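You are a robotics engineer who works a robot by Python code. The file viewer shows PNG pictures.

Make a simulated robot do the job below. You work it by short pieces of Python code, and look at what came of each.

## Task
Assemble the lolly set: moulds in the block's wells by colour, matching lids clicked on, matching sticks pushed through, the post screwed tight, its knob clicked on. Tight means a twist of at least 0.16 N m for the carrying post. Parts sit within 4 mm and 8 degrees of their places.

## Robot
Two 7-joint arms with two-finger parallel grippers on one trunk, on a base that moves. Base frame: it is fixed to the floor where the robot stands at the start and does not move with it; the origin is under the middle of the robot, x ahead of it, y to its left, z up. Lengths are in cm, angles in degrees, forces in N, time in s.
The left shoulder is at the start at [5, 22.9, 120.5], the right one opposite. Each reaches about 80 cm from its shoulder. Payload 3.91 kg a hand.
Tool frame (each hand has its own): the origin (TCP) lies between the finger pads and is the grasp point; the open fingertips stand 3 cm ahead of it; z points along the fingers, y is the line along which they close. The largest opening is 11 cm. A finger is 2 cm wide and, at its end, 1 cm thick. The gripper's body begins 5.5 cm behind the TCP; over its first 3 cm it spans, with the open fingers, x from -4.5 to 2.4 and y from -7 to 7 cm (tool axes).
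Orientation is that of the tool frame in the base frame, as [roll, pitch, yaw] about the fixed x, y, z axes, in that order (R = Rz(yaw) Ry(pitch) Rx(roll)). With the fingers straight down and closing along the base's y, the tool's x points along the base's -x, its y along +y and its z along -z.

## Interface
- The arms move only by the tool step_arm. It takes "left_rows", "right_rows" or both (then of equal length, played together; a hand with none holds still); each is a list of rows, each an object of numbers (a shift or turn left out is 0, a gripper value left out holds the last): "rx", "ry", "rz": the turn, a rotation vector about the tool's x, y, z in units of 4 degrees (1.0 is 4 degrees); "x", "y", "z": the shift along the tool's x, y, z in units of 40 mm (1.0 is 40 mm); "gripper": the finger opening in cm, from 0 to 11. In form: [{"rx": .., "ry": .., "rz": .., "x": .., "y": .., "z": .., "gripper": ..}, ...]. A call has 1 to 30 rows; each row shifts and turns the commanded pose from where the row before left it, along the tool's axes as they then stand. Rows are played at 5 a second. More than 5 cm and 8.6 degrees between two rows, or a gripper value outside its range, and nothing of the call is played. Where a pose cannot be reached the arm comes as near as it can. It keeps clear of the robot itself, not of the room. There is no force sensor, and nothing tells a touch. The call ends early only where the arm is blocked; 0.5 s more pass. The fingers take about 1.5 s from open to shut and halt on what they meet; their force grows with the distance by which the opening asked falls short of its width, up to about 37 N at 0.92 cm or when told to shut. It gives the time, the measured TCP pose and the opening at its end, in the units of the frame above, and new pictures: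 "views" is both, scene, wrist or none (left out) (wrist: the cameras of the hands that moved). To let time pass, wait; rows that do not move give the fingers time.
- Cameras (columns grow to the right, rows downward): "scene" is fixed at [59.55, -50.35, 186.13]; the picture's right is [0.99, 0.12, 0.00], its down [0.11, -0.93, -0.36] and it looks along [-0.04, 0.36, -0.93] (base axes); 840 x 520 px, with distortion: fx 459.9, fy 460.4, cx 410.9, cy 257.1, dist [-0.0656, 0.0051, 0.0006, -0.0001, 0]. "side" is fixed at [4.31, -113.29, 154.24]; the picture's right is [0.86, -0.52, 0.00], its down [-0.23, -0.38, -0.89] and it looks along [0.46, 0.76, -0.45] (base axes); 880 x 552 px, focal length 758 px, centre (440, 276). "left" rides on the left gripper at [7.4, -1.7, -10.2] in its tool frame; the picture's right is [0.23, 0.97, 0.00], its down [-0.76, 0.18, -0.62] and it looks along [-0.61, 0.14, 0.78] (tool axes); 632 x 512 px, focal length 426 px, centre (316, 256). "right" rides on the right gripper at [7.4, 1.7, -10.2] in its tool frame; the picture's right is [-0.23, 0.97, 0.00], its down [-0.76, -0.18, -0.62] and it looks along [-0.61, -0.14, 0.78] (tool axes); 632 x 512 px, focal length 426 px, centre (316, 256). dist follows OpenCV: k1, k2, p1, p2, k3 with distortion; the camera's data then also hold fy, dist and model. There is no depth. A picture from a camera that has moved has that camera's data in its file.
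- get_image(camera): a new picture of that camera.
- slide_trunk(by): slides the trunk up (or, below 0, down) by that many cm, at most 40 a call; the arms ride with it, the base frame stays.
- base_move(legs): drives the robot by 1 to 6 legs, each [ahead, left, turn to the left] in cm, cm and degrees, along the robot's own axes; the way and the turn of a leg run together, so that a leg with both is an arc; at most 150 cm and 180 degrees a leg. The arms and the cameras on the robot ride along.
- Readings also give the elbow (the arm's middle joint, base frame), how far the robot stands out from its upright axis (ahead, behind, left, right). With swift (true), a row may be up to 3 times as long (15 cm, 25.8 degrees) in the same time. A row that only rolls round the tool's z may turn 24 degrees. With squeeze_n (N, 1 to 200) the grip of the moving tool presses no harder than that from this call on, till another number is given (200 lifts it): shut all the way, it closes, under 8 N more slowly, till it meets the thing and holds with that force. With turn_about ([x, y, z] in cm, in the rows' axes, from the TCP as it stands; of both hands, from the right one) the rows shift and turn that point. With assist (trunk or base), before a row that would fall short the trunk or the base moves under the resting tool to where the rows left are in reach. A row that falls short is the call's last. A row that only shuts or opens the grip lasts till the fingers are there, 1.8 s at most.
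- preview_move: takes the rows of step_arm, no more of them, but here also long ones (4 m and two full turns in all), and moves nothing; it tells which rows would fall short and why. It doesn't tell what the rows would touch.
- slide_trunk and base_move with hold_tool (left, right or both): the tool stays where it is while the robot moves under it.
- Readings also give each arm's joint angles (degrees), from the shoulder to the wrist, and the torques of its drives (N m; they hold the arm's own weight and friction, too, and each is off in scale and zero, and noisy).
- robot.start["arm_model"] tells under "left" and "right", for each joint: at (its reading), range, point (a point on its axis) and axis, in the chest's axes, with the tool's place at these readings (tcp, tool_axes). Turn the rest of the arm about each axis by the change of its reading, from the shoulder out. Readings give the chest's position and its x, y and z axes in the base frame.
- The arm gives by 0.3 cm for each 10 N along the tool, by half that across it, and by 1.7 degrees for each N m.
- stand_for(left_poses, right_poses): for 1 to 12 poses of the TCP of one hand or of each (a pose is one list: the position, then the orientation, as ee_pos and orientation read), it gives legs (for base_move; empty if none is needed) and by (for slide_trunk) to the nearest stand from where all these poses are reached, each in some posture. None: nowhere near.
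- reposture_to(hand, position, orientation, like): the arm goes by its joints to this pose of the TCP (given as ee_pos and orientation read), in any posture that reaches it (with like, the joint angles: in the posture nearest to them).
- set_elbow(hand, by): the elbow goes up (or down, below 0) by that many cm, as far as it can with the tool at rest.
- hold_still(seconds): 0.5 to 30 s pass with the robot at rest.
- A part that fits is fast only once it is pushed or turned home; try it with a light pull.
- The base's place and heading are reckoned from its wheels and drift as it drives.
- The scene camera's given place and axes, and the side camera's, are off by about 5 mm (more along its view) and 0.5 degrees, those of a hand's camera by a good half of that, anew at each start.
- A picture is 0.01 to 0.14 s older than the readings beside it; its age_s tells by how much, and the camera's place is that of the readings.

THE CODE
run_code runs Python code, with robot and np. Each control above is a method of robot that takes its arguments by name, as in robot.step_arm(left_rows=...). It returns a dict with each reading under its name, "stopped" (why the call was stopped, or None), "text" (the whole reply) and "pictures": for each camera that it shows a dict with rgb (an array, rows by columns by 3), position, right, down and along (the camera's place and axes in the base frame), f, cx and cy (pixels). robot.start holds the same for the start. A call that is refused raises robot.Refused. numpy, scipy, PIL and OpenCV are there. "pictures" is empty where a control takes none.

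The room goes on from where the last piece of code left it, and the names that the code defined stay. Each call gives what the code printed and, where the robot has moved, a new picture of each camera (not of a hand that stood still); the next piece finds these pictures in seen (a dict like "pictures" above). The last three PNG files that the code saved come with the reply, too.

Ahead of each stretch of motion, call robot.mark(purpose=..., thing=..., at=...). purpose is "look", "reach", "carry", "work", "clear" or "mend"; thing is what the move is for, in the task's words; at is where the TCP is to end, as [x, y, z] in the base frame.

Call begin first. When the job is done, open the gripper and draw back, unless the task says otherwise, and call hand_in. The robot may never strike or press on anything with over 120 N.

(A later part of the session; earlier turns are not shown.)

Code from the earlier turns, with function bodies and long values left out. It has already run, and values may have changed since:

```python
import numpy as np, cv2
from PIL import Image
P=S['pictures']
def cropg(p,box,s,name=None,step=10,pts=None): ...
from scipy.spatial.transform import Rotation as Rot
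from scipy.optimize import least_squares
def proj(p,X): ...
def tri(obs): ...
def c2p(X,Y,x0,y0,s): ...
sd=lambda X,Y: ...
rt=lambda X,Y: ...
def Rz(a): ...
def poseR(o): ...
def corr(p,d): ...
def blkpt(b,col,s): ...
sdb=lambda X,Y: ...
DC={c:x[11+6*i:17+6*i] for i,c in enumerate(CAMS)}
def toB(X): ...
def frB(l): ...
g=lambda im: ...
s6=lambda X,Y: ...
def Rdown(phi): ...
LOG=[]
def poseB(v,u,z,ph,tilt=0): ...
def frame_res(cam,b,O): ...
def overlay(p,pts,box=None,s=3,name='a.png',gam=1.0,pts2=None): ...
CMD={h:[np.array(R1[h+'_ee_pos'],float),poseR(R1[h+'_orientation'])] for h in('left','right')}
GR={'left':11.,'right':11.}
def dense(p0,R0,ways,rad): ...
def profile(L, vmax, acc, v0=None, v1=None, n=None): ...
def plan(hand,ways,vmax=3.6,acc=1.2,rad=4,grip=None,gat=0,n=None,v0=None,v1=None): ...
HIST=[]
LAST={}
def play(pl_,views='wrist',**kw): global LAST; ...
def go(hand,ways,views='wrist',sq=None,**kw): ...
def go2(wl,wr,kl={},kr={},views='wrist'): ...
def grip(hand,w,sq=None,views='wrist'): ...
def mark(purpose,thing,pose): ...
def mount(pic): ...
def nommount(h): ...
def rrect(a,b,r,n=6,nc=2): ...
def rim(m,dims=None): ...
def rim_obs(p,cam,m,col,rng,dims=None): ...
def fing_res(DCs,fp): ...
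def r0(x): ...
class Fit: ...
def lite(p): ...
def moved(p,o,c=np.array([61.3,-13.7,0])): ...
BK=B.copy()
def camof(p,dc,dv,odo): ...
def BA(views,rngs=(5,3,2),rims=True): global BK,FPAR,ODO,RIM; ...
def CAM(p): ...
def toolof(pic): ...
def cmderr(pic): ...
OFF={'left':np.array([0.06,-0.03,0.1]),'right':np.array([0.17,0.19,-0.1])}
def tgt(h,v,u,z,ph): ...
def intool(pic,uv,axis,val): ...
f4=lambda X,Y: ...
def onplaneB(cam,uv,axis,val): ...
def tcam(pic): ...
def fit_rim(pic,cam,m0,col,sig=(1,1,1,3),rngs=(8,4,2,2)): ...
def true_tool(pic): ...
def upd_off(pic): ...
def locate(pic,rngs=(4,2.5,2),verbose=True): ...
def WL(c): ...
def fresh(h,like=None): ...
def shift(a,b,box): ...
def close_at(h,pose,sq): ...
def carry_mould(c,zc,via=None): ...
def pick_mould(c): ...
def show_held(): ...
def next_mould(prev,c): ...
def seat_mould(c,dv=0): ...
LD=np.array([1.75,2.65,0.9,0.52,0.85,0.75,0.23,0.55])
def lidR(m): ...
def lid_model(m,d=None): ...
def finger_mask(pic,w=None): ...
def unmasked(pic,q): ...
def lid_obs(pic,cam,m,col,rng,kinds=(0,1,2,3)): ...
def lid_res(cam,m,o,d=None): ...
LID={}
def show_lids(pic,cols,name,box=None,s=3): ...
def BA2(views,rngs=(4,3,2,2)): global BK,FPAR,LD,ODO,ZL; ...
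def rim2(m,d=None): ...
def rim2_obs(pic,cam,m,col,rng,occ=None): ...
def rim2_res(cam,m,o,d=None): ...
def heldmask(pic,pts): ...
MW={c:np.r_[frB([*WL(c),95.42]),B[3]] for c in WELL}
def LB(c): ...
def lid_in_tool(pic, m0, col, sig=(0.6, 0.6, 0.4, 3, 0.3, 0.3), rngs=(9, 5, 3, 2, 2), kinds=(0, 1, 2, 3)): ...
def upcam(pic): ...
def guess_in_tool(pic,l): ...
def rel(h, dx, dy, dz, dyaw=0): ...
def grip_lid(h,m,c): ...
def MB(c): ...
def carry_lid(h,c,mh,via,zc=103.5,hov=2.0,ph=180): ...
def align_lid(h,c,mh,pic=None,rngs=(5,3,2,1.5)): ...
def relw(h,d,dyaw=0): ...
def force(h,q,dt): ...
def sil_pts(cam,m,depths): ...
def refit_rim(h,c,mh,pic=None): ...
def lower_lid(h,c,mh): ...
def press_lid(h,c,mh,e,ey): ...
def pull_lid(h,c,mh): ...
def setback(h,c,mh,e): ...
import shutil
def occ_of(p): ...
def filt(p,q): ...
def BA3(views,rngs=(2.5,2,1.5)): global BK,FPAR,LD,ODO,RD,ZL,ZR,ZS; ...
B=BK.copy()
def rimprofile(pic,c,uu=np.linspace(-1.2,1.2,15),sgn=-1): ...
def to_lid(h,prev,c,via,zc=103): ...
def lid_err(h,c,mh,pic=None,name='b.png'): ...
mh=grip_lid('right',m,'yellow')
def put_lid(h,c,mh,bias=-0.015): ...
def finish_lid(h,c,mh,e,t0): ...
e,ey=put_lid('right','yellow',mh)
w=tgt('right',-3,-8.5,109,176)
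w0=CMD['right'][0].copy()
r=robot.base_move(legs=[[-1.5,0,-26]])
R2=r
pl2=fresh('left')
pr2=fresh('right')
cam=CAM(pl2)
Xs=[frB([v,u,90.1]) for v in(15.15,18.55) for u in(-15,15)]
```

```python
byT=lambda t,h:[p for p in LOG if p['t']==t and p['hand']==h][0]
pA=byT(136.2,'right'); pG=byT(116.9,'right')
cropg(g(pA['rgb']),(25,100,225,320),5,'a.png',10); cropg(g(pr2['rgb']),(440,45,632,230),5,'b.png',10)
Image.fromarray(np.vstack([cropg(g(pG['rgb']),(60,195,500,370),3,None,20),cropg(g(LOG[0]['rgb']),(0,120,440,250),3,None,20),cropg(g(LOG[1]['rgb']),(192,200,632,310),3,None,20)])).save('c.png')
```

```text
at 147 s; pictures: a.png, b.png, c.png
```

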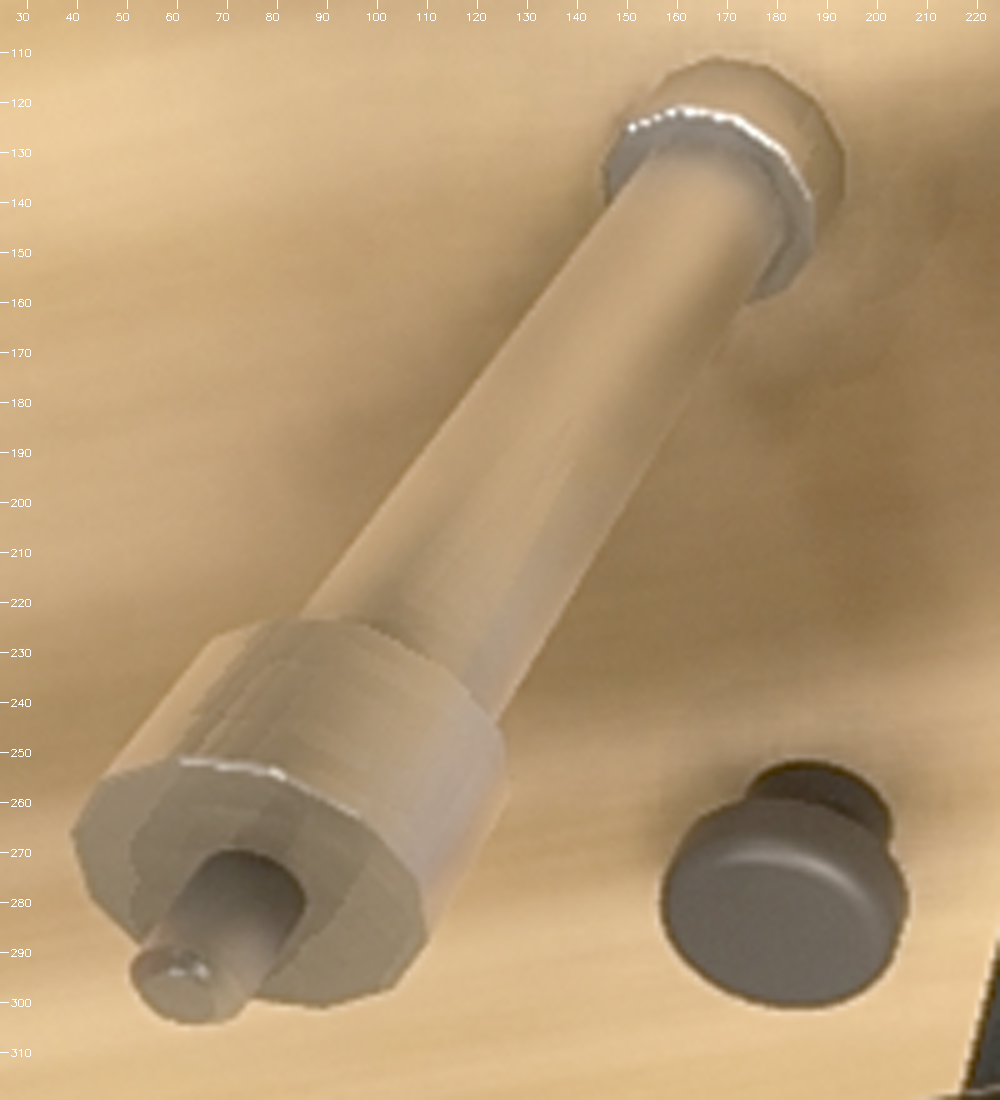

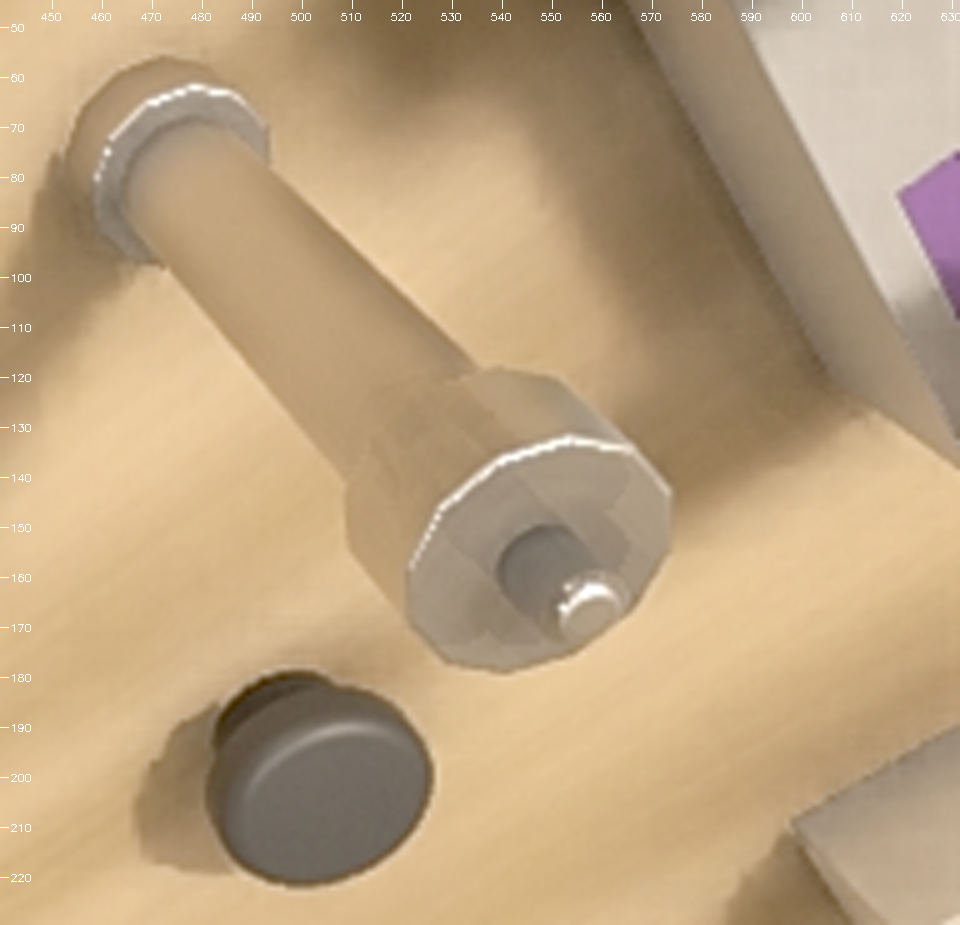

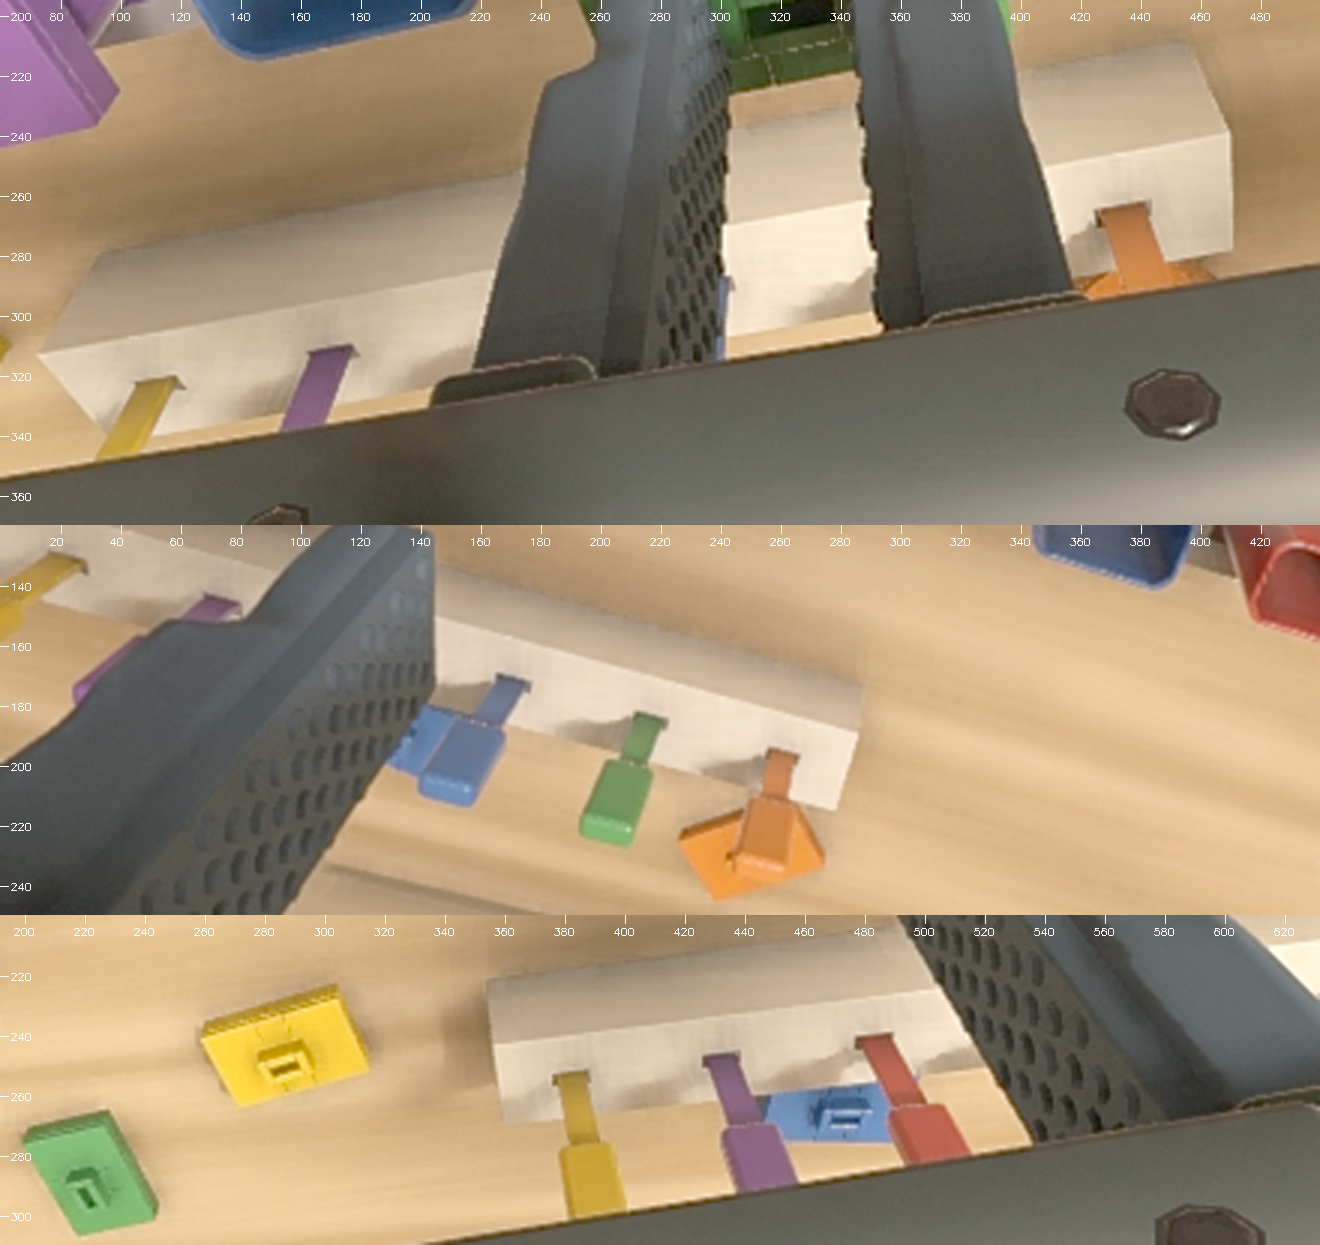

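```python
cG=lambda X,Y:c2p(X,Y,60,195,3); c0=lambda X,Y:c2p(X,Y-525,0,120,3); c1=lambda X,Y:c2p(X,Y-915,192,200,3)
cA=lambda X,Y:c2p(X,Y,25,100,5); cR=lambda X,Y:c2p(X,Y,440,45,5); cLa=lambda X,Y:c2p(X,Y,0,30,5); cLb=lambda X,Y:c2p(X,Y,250,80,5)
CS,CD=CAM(P['scene']),CAM(P['side'])
PT={}
def T3(n,obs): X,e=tri(obs); PT[n]=X; print(n,toB(X),e)
T3('nr',[(CAM(pG),cG(37,355)),(CAM(LOG[1]),c1(494,1044)),(CD,sdb(733,618))])
T3('nl',[(CAM(pG),cG(1230,131)),(CAM(LOG[0]),c0(858,733)),(CD,sdb(552,300))])
T3('fl',[(CAM(pG),cG(1234,250)),(CAM(LOG[0]),c0(836,810))])
T3('tip',[(CAM(pA),cA(183,990)),(CAM(LOG[1]),np.array([292.5,96.5])),(CAM(P['right']),rt(204,557)),(CD,sd(432,328))])
T3('ptop',[(CAM(pA),cA(250,882)),(CAM(LOG[1]),np.array([293,89.]))])
T3('knob',[(CAM(pA),cA(782,927)),(CAM(LOG[1]),np.array([282.5,170.])),(CS,c2p(467,386,330,280,5)),(CD,s6(402,106))])
T3('pf',[(CAM(pr2 ),cR(897,195))]) if False else None
PT['pf']=blkpt(BK,'purple',(-1,-1))
ob=[(pl2,'nr',cLa(78,123)),(pl2,'nl',cLb(1133,158)),(pr2,'tip',cR(591,615)),(pr2,'ptop',cR(539,555)),(pr2,'knob',cR(326,803)),(pr2,'nr',cR(790,822)),(pr2,'pf',cR(897,195))]
def r2(o): return np.concatenate([proj(moved(corr(lite(p),DC[p['hand']]),o[:3])|{'position':moved(corr(lite(p),DC[p['hand']]),o[:3])['position']+[0,0,o[3]]},PT[n])[0]-uv for p,n,uv in ob])
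so=least_squares(r2,np.zeros(4),loss='soft_l1'); print(so.x,so.fun)
ODO2=so.x[:3]
cam=moved(corr(lite(pl2),DC['left']),ODO2)
overlay(pl2,np.concatenate([proj(cam,lid_model(LID[c])[0]) for c in('blue','orange')]),(170,110,450,230),4,'a.png')
```

```text
nr [ 15.13  -14.896  90.098] [[-0.2, 0.0], [0.3, 0.4], [-0.2, 0.2]]
nl [15.202 14.954 90.02 ] [[0.0, 0.8], [0.0, 0.3], [-0.3, 0.3]]
fl [18.669 14.973 90.105] [[0.3, -0.2], [-0.2, 0.1]]
tip [ -3.55  -17.143 101.171] [[-0.4, 0.3], [0.2, -0.4], [0.1, 0.6], [-0.1, 0.3]]
ptop [ -3.552 -17.183  99.984] [[0.0, 0.0], [-0.0, -0.0]]
knob [  6.85  -20.71   88.713] [[-0.6, 0.2], [0.4, 0.6], [0.1, -0.1], [-0.4, 0.3]]
[-0.255 -0.235 -0.33   0.125] [ 0.383 -2.214 -2.827 -0.422  0.275 -0.934 -0.421  0.553  1.695 -0.333 23.669 24.393 -0.154  0.578]
at 147 s; pictures: a.png
```

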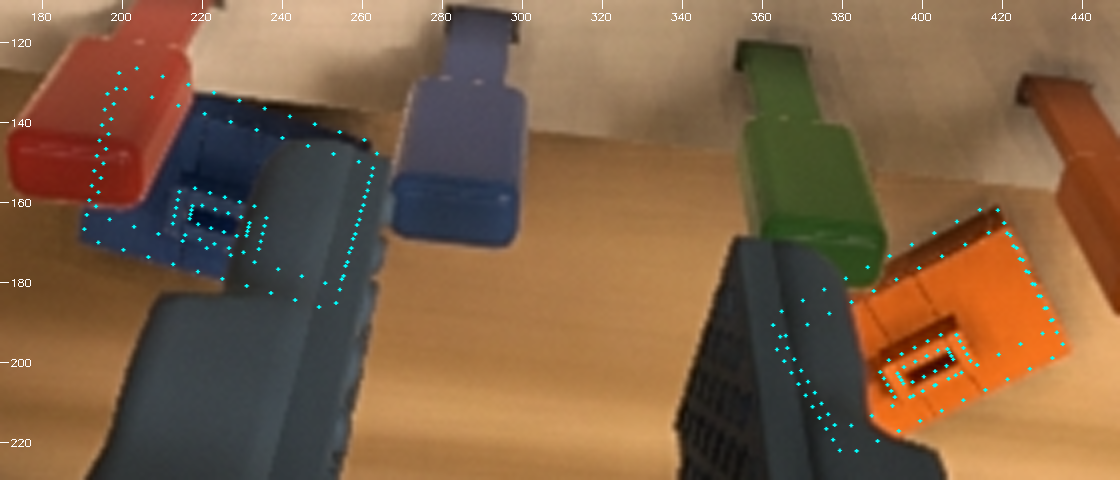

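```python
CW=np.array([61.3,-13.7,0])
def fixpic(pic):
    if not pic.get('fixed'): pic.update(moved(pic,ODO2)); pic['fixed']=True
    return pic
def fixpose(p,o): return Rz(ODO2[2])@(np.array(p)-CW)+CW+[ODO2[0],ODO2[1],0], Rz(ODO2[2])@poseR(o)
def play(pl_,views='wrist',**kw):
    global LAST
    args={h+'_rows':v[0] for h,v in pl_.items()}
    r=robot.step_arm(views=views,**args,**kw); LAST=r
    for h,v in pl_.items():
        CMD[h]=list(v[1][-1])
        for row in v[0]:
            if 'gripper' in row: GR[h]=row['gripper']
        p,R=fixpose(r[h+'_ee_pos'],r[h+'_orientation'])
        e=(p-CMD[h][0])@Rz(B[3]); er=np.degrees(Rot.from_matrix(R@CMD[h][1].T).as_rotvec())@Rz(B[3])
        print(h,'t',r['time_s'],'at',toB(p).round(2),'err',e.round(2),er.round(1),'w',r[h+'_width'],'q',r[h+'_joint angles'],'chest z',r['chest position'][2])
        HIST.append((h,r['time_s'],CMD[h][0].copy(),CMD[h][1].copy(),p,R,r[h+'_joint torques'],r[h+'_joint angles']))
        if h in r['pictures']:
            pic=fixpic(dict(r['pictures'][h])); pic.update(hand=h,cmd=(CMD[h][0].copy(),CMD[h][1].copy()),meas=(p,R),w=r[h+'_width'],t=r['time_s']); LOG.append(pic)
    if r['stopped']: print('STOPPED',r['stopped']); raise RuntimeError(r['text'])
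    return r
def fresh(h):
    q=robot.get_image(camera=h); pic=fixpic(dict(q['pictures'][h])); pic.update(hand=h,cmd=(CMD[h][0].copy(),CMD[h][1].copy()),w=LAST[h+'_width'],t=LAST['time_s']); return pic
LAST=R2
for h,pic in(('left',pl2),('right',pr2)):
    fixpic(pic); p,R=toolof(pic); p2,R2_=fixpose(R2[h+'_ee_pos'],R2[h+'_orientation'])
    ph=0.6*np.degrees(np.arctan2(R[1,0],R[0,0]))+0.4*np.degrees(np.arctan2(R2_[1,0],R2_[0,0]))
    pp=0.6*p+0.4*p2; pp[2]=CMD[h][0][2]; CMD[h]=[pp,Rdown(ph)]; pic['cmd']=tuple(CMD[h]); OFF[h]=np.array([0,0,0.03]); print(h,toB(pp),ph-B[3],toB(p),toB(p2))
LID['blue'][:2]+=Rz(B[3])[:2,:2]@[0.12,-0.03]
m=to_lid('left',None,'blue',[],zc=104)
```

```text
left [ 13.589   3.657 108.   ] 173.747365984994 [ 13.652   3.647 108.329] [ 13.495   3.672 108.02 ]
right [-12.644 -24.285 109.   ] 149.77741957961845 [-12.68  -24.266 108.98 ] [-12.59  -24.314 108.92 ]
left t 149.7 at [22.51 -2.45 90.73] err [ 0.   -0.12  0.11] [-0.1  0.   0.2] w 2.88 q [85.8, 20.6, -105.9, 46.6, 99.3, -74.7, 35.9] chest z 120.11
guess [-0.041  0.04  -3.79  -0.34   0.     0.   ]
Traceback (most recent call last):
  File "code36", line 17, in lid_in_tool
    F=Fit();F.add('m',m,sig,m0);F.term(['m'],lambda m:lid_res(cam,m,o));F.solve(5);m=F.v['m']
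                                                                        ~~~~~~~^^^
  File "code16", line 14, in solve
    a=[s.v[d] for d in deps]; r=fn(*a); s.rs.append(r)
                                ~~^^^^
  File "code36", line 17, in <lambda>
    F=Fit();F.add('m',m,sig,m0);F.term(['m'],lambda m:lid_res(cam,m,o));F.solve(5);m=F.v['m']
                                                      ~~~~~~~^^^^^^^^^
  File "code33", line 34, in lid_res
    def lid_res(cam,m,o,d=None): return ((proj(cam,lid_model(m,d)[0][o[0]])-o[1])*o[2]).sum(1)*o[3]/0.5
                                                                     ~^^^
TypeError: 'NoneType' object is not subscriptable
at 150 s; pictures: scene, left, side
```

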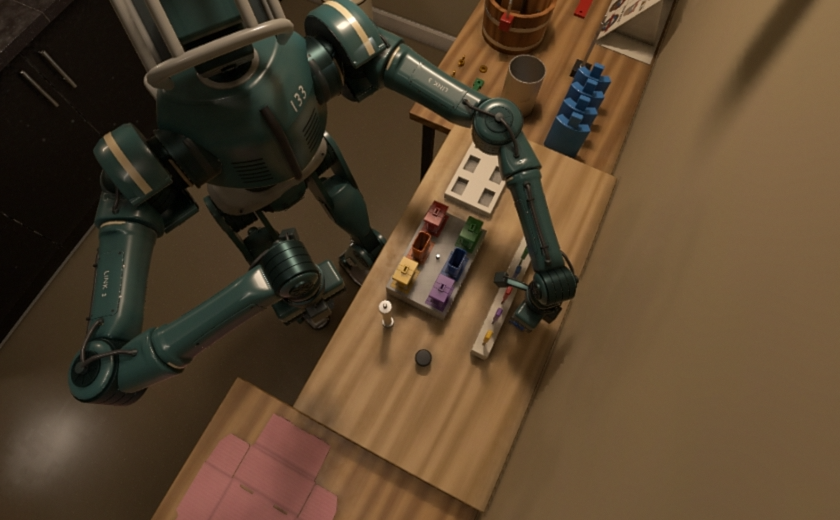

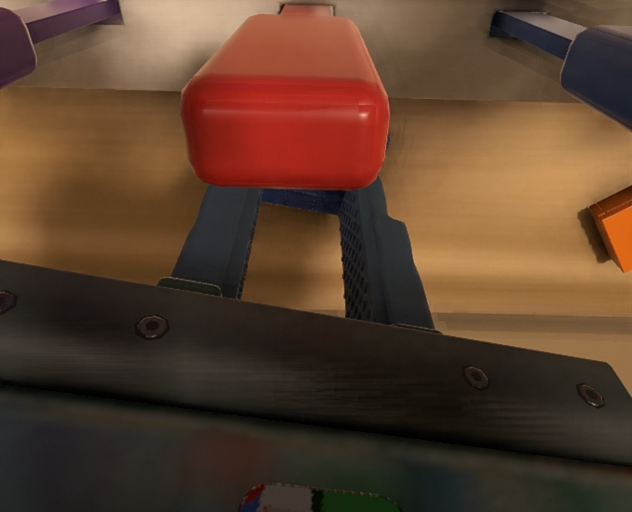

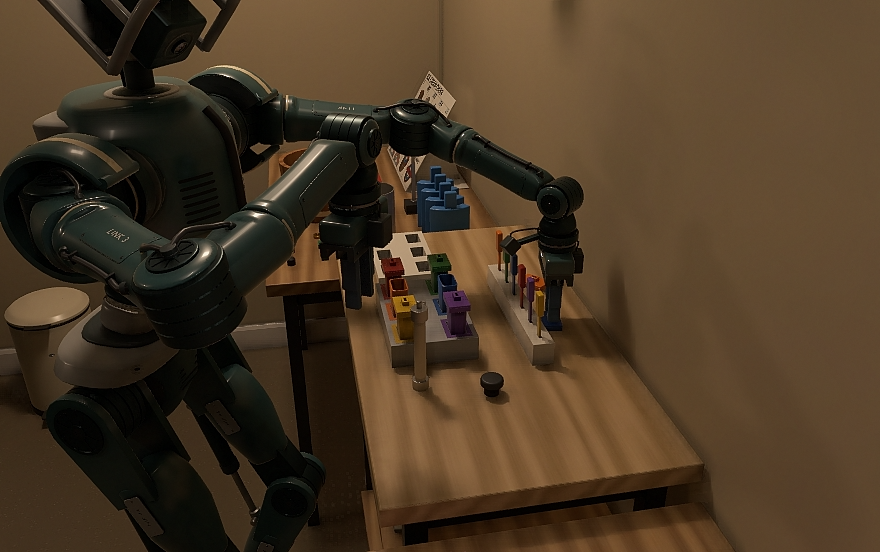

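```python
pic=LOG[-1]; m0=guess_in_tool(pic,LID['blue']); cam=upcam(pic)
X=np.r_[lid_model(m0)[0],np.array([(x,y,0) for x in np.linspace(-1.7,-0.6,5) for y in(-.57,.57)])@lidR(m0).T+m0[:3]]
overlay(pic,proj(cam,X),(230,110,410,230),7,'a.png',0.4)
overlay(pic,proj(CAM(pic),np.r_[lid_model(LID['orange'])[0],frB([(18.66,u,90.08) for u in np.linspace(-8,6,30)])]),(380,0,632,290),4,'b.png',0.6)
sp=robot.get_image(camera='side')['pictures']['side']; p,R=toolof(pic)
cropg(g(sp['rgb']),(490,225,600,340),9,'c.png',10,pts=proj(CD,np.r_[p+np.array([(x,y,3.02) for x in(-1,1) for y in(1.5,2.3,-1.5,-2.3)])@R.T]))
```

```text
at 150 s; pictures: a.png, b.png, c.png
```

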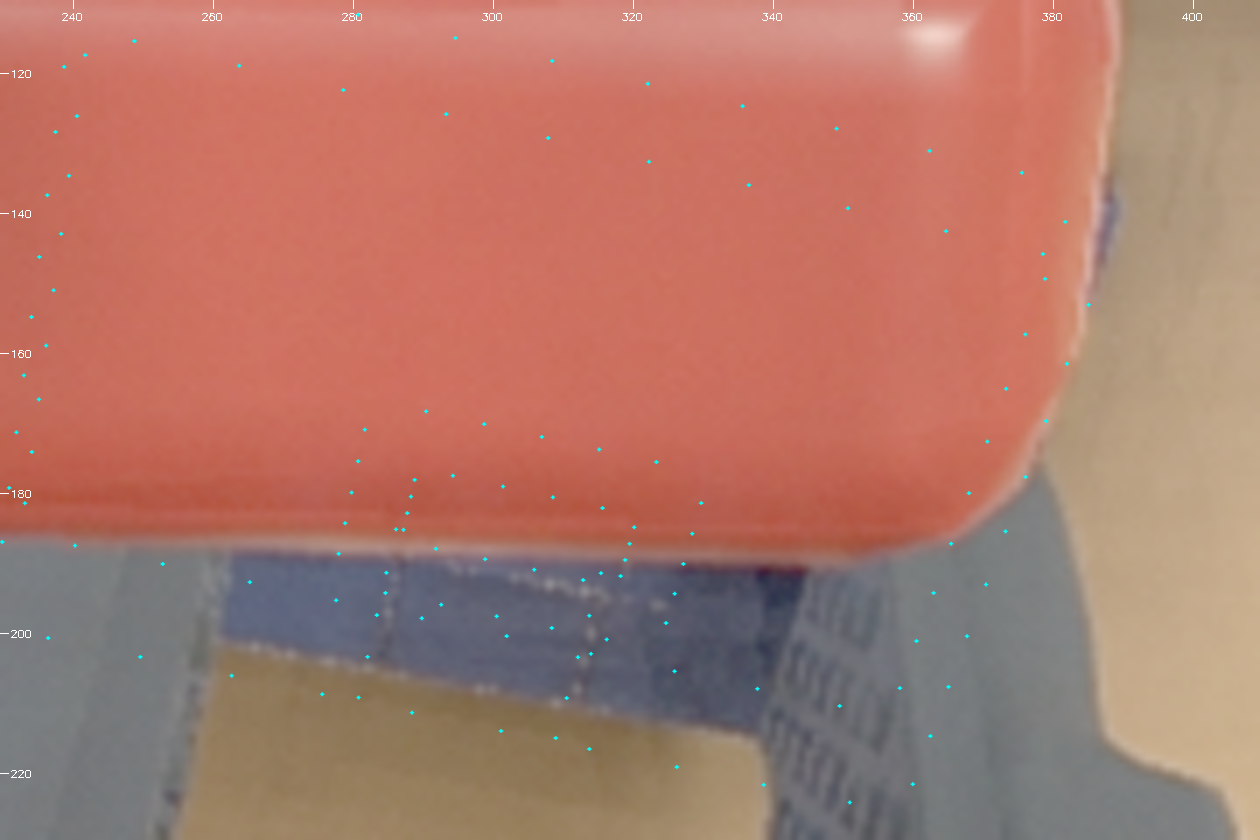

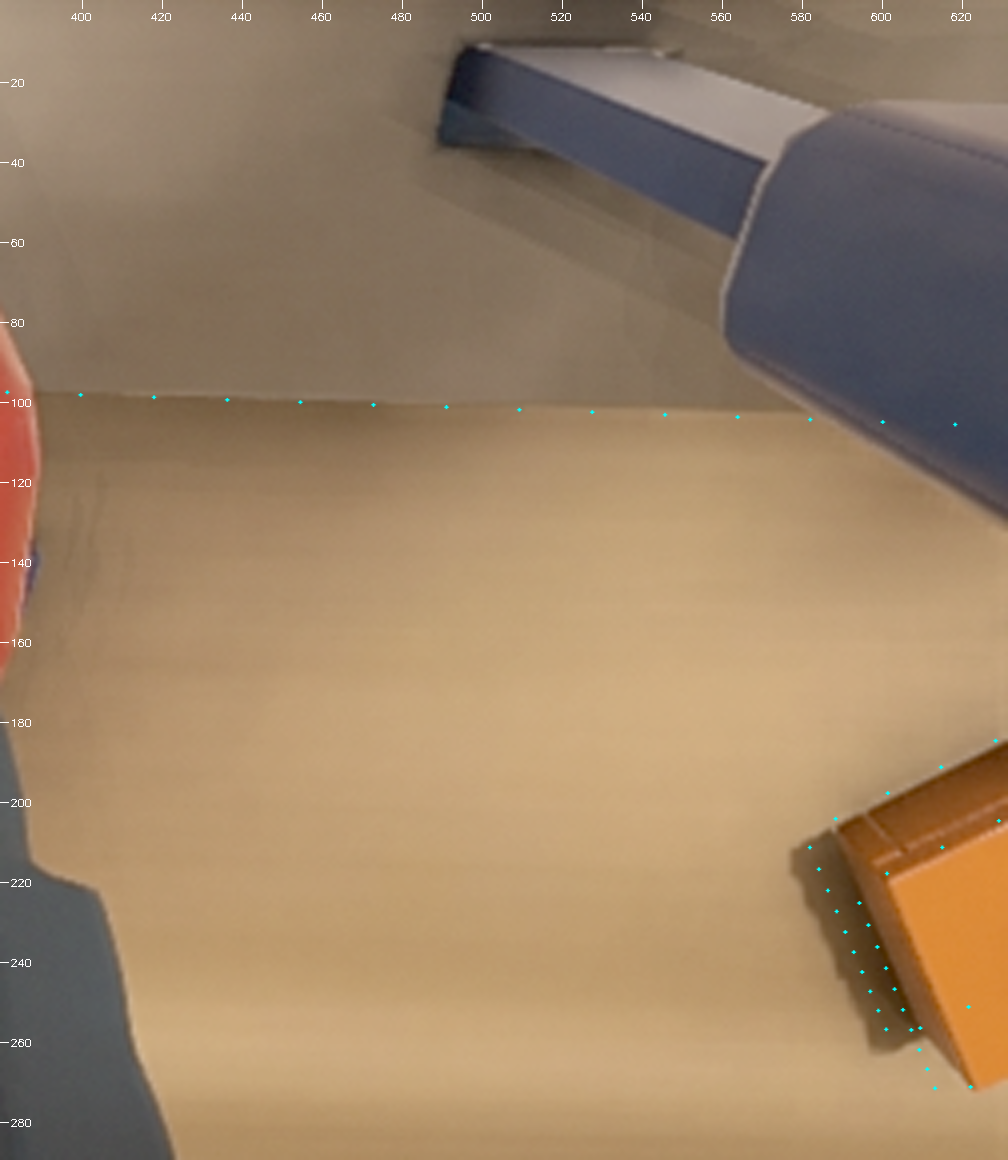

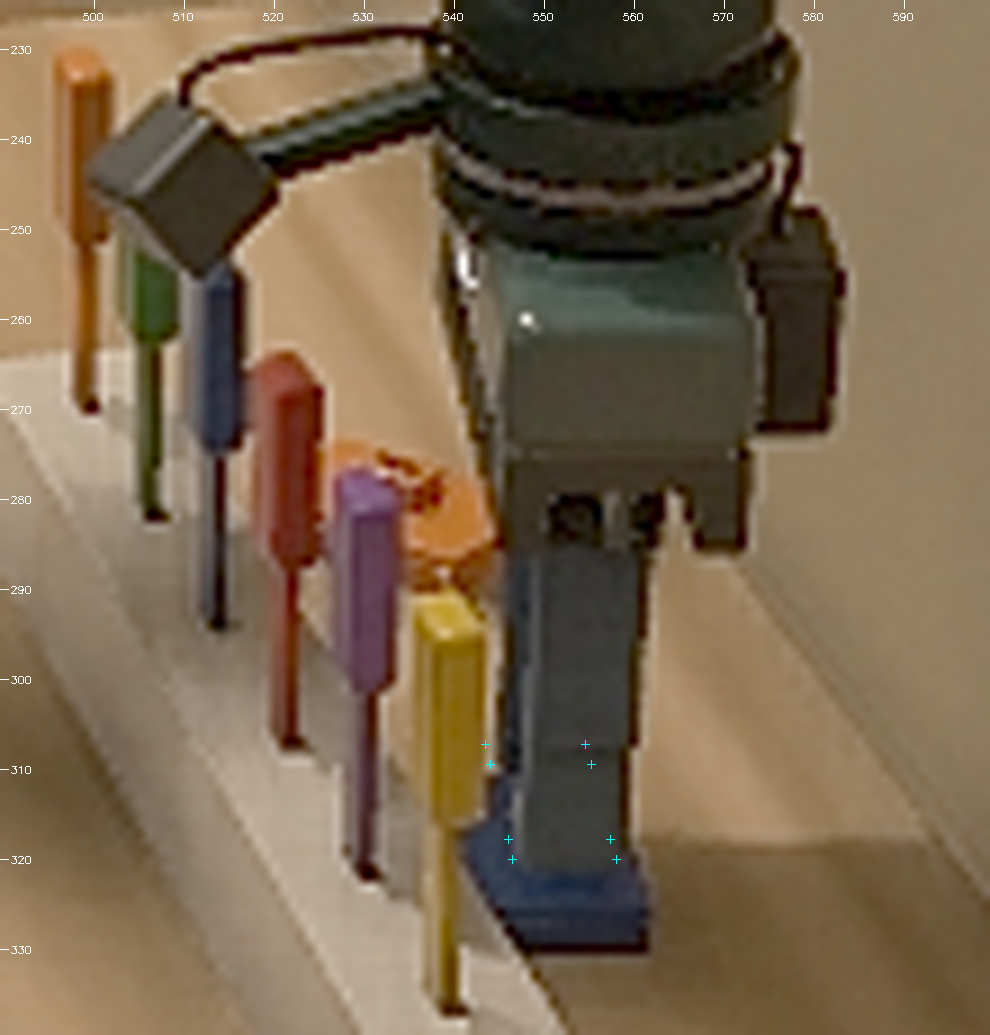

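```python
ob=[((-LD[0],0.57,0),(283.6,206.0)),((-LD[0],-0.57,0),(312,211.0)),((-LD[3],-LD[4],LD[5]),(325.5,196.3)),((LD[0],-LD[1],0),(389.3,143.5))]
def r3(m):
    m=np.r_[m,0,0]; r=[(proj(cam,lidR(m)@l+m[:3])[0]-uv)/0.6 for l,uv in ob]
    a,b=proj(cam,np.array([(-LD[0],1,0),(-LD[0],-1,0)])@lidR(m).T+m[:3]); n=np.array([b[1]-a[1],a[0]-b[0]]);n/=np.linalg.norm(n)
    return np.r_[np.concatenate(r),[(np.array(q)-a)@n/0.4 for q in((262,201.9),(337,215.3))],(m[2]+3.65)/0.1]
so=least_squares(r3,m0[:4]); print(so.x,so.fun); m=np.r_[so.x,0,0]
close_at('left',rel('left',m[0],m[1],m[2]+3.15,m[3]),35)
pic=LOG[-1]; overlay(pic,proj(upcam(pic),lid_model(np.array([0,0,-3.12,0]))[0]),(230,110,410,240),7,'a.png',0.4)
```

```text
[ 0.113 -0.019 -3.887  0.422] [-0.334 -0.556 -0.639  0.276  1.229  2.056 -0.073 -2.695 -0.993  1.995 -2.37 ]
left t 150.4 at [22.35 -2.39 90.13] err [-0.05 -0.1   0.24] [-0.   0.  -0.2] w 1.67 q [85.3, 20.1, -107.5, 45.8, 100.4, -73.2, 35.5] chest z 120.45
at 150 s; pictures: scene, left, side, a.png
```

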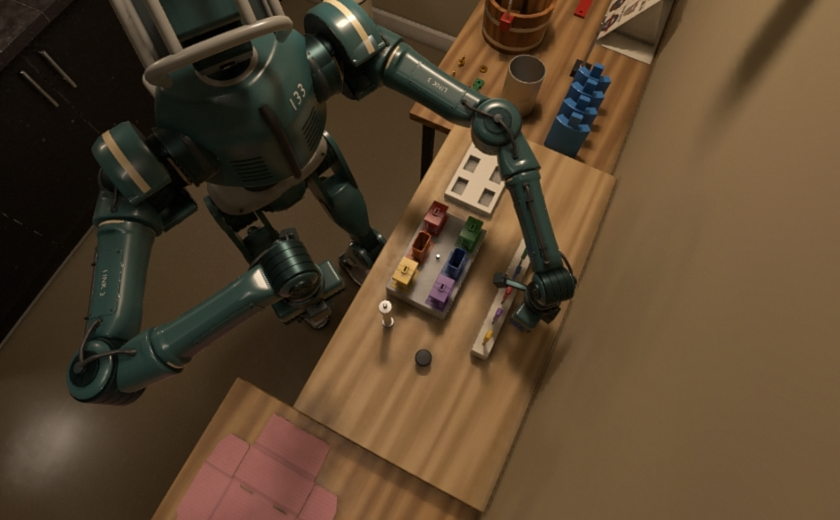

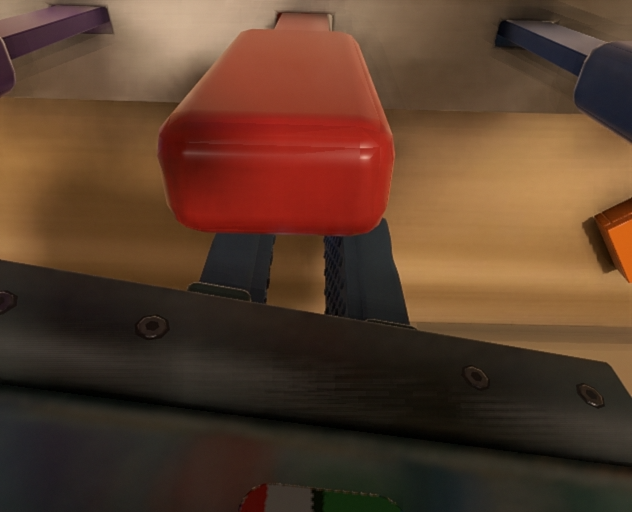

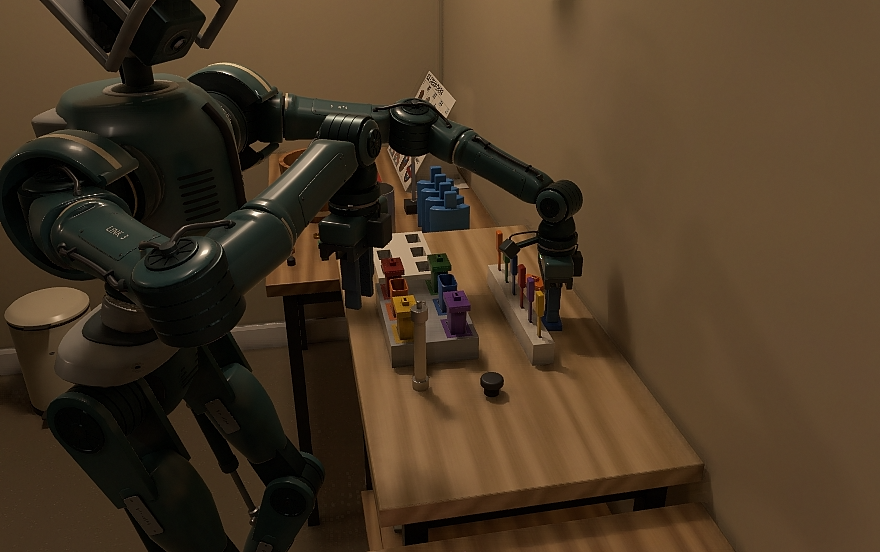

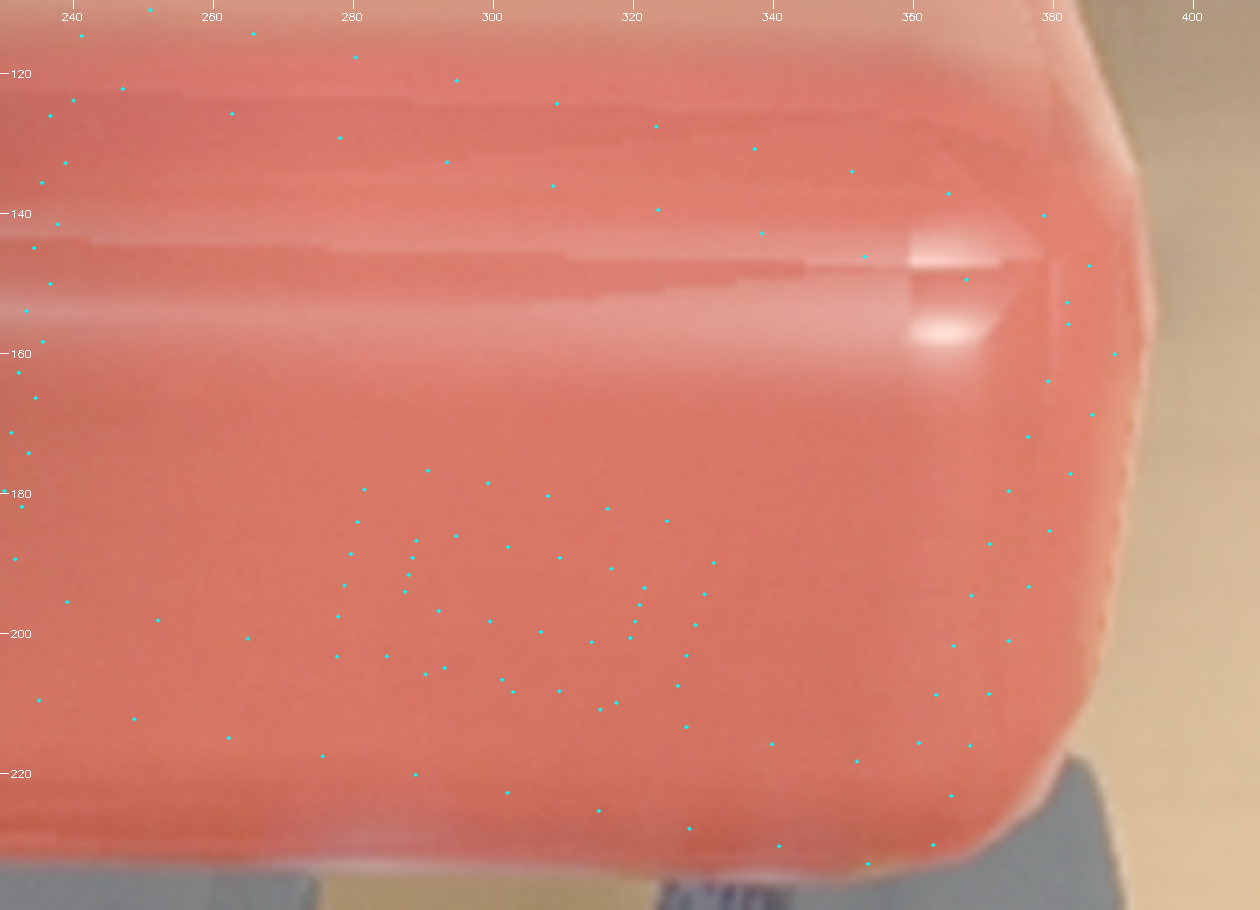

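```python
OFF['left']=np.array([0,-0.08,0.15]); mh=np.array([0,0,-3.1,0,0,0.])
carry_lid('left','blue',mh,[],zc=105,hov=1.9)
mh=lid_in_tool(LOG[-1],mh,'blue',sig=(.4,.3,.3,2,1,1),rngs=(7,4,3,2,2)); shutil.copy('a.png','c.png')
e,ey=lid_err('left','blue',mh); mm=refit_rim('left','blue',mh)
```

```text
left t 153.7 at [  4.26  -0.   101.44] err [ 0.06 -0.13  0.28] [-0.  -0.4 -0.1] w 1.67 q [104.7, 41.8, -108.2, 107.6, 97.8, -78.9, 85.3] chest z 120.34
lid in hand [ 0.183 -0.001 -3.102  0.346  0.738 -0.653] sd [0.014 0.006 0.032 0.296 0.582 0.434] n 50 rms 0.62
dv [-0.116 -0.064  0.059  0.004  0.072 -0.128] frames 48 0.3 {}
tool [  4.333  -0.027 101.499] off [ 0.129 -0.154  0.335] TO GO [ 0.045  0.089 -2.082] yaw -0.12
rim shift [-0.067 -0.004 -0.001] yaw 0.38 sd [0.008 0.007 0.01  0.371] [(10, np.float64(1.05)), (21, np.float64(0.2))]
at 154 s; pictures: scene, left, side, c.png, b.png, a.png
```

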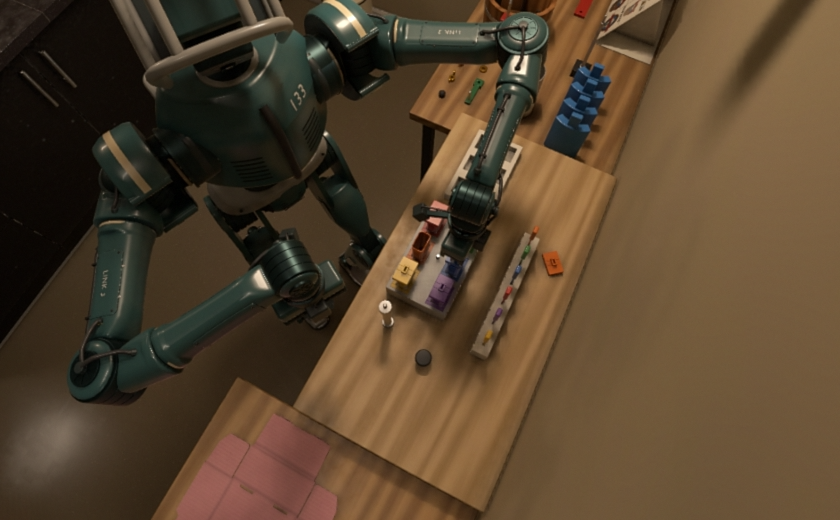

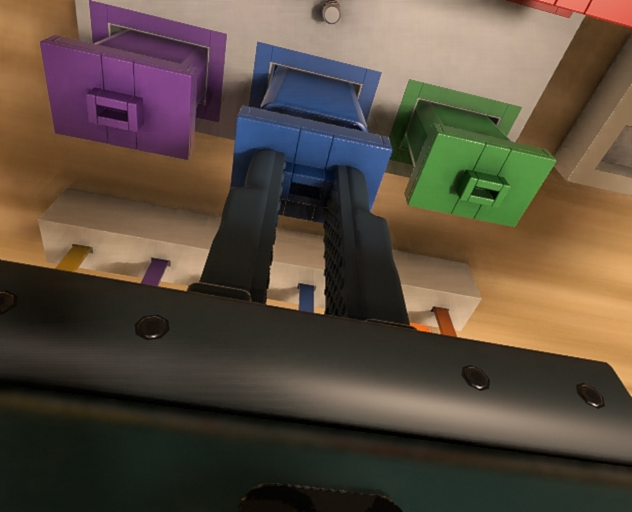

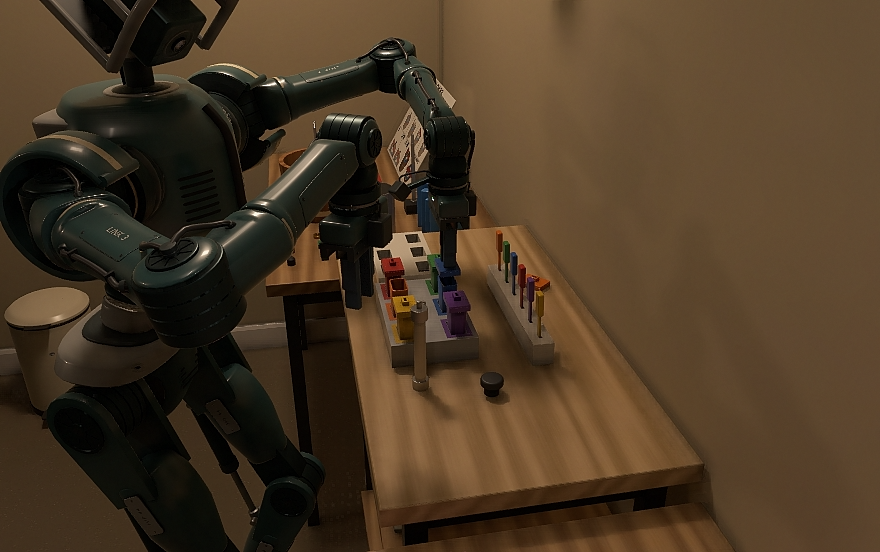

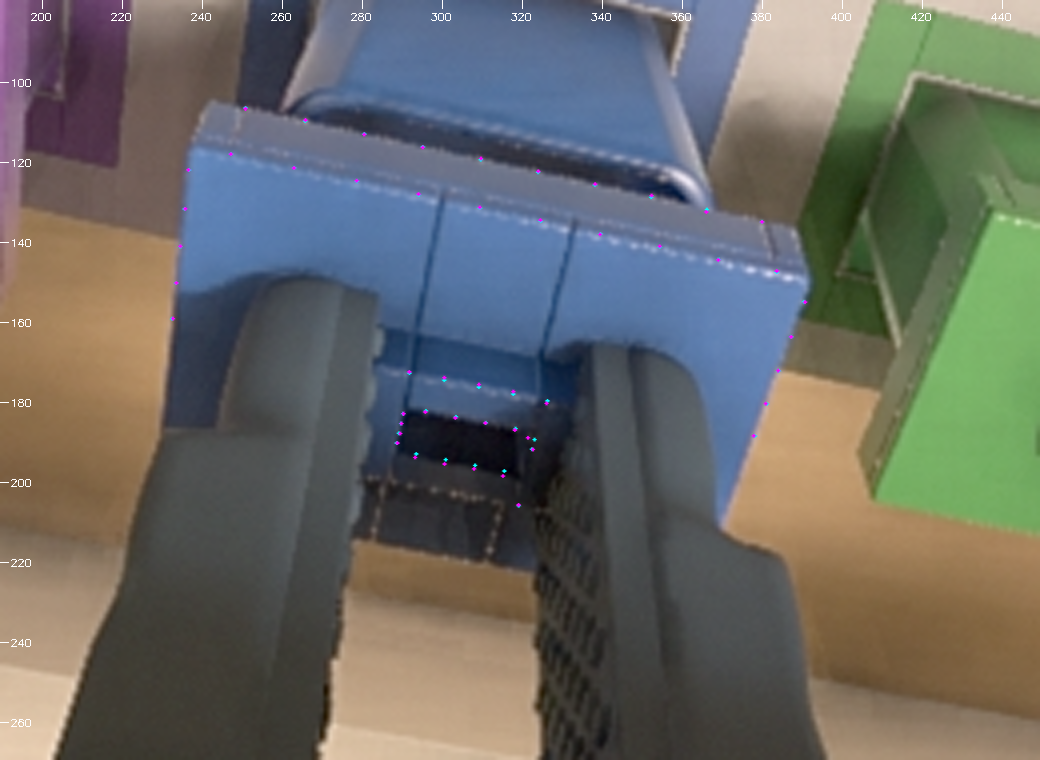

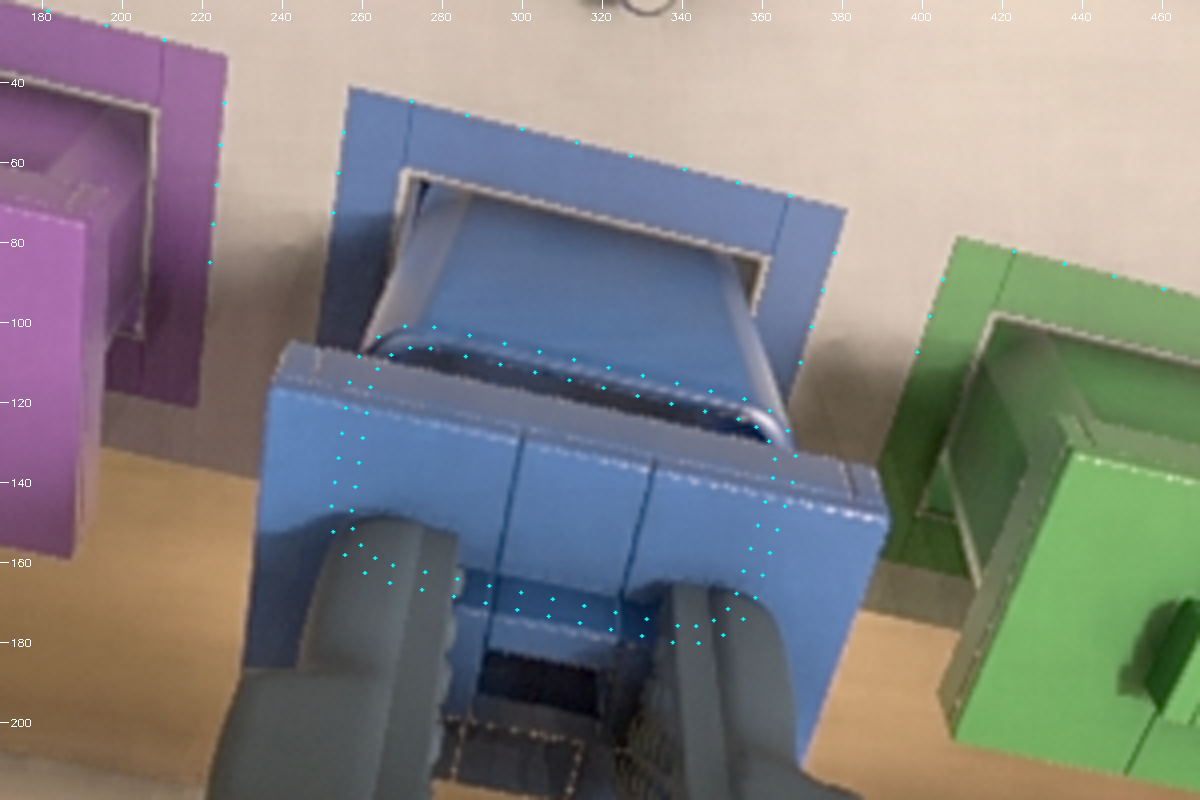

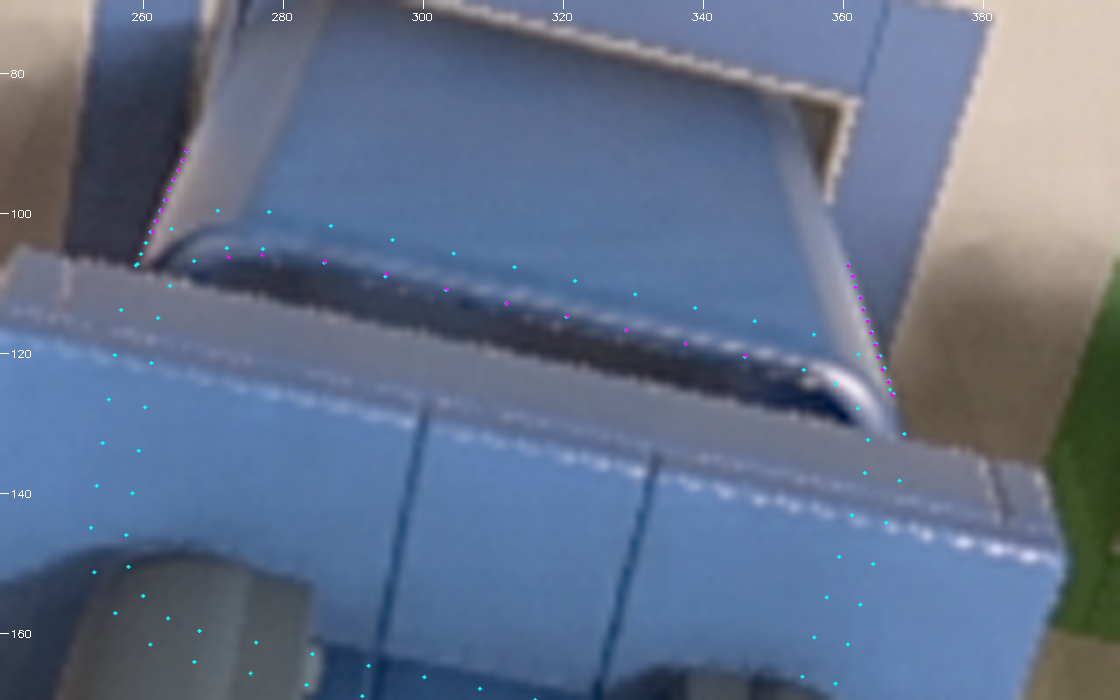

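```python
mh=lid_in_tool(LOG[-1],np.r_[mh[:4],0,0],'blue',sig=(.4,.3,.3,2,.15,.15),rngs=(3,2,2)); mh[4:]=0
e,ey=put_lid('left','blue',mh)
```

```text
lid in hand [ 0.184 -0.001 -3.1    0.62   0.034 -0.082] sd [0.012 0.006 0.026 0.197 0.147 0.141] n 51 rms 0.76
dv [-0.116 -0.064  0.059  0.004  0.072 -0.128] frames 48 0.3 {}
tool [  4.333  -0.027 101.499] off [ 0.129 -0.154  0.335] TO GO [ 0.034  0.076 -2.084] yaw -0.4
left t 154.7 at [ 4.33  0.22 99.59] err [0.11 0.03 0.16] [-0.  -0.3  0.3] w 1.67 q [102.6, 41.9, -109.1, 107.6, 95.7, -77.2, 85.5] chest z 120.34
dv [-0.09   0.062  0.088  0.02   0.06  -0.104] frames 48 0.34 {}
tool [ 4.363  0.111 99.669] off [ 0.144 -0.081  0.238] TO GO [-0.004 -0.061 -0.253] yaw -0.36
left t 155.8 at [ 4.3   0.11 98.93] err [ 0.09 -0.05  0.05] [-0.  -0.3  0.3] w 1.67 q [101.9, 41.7, -109.3, 107.4, 95.0, -76.6, 85.6] chest z 120.34
dv [-0.224 -0.061  0.087  0.005  0.105 -0.135] frames 50 0.29 {}
tool [ 4.394  0.023 99.077] off [ 0.187 -0.13   0.2  ] TO GO [-0.025  0.024  0.338] yaw -0.36
force [-0.135  0.383  0.68 ]
left t 156.8 at [ 4.3   0.19 98.64] err [0.09 0.04 1.06] [-0.1 -0.4  0.3] w 1.67 q [101.2, 41.7, -109.3, 107.3, 94.3, -76.2, 85.8] chest z 120.26
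force [-2.24   3.407 22.016]
dv [-0.1    0.002 -0.019  0.005  0.113 -0.186] frames 49 0.37 {}
tool [ 4.321  0.022 98.705] off [ 0.114 -0.131  1.129] TO GO [0.033 0.027 0.711] yaw -0.42
left t 158.4 at [  4.17   0.08 100.6 ] err [-0.04 -0.07  0.1 ] [-0.  -0.2  0.2] w 1.67 q [104.8, 41.8, -109.2, 107.7, 97.6, -78.0, 85.3] chest z 120.06
dv [-0.037  0.02   0.076  0.01   0.046 -0.079] frames 49 0.26 {}
tool [  4.326   0.044 100.728] off [ 0.119 -0.109  0.223] TO GO [ 0.037  0.002 -1.312] yaw -0.36
at 158 s; pictures: scene, left, side, b.png, a.png
```

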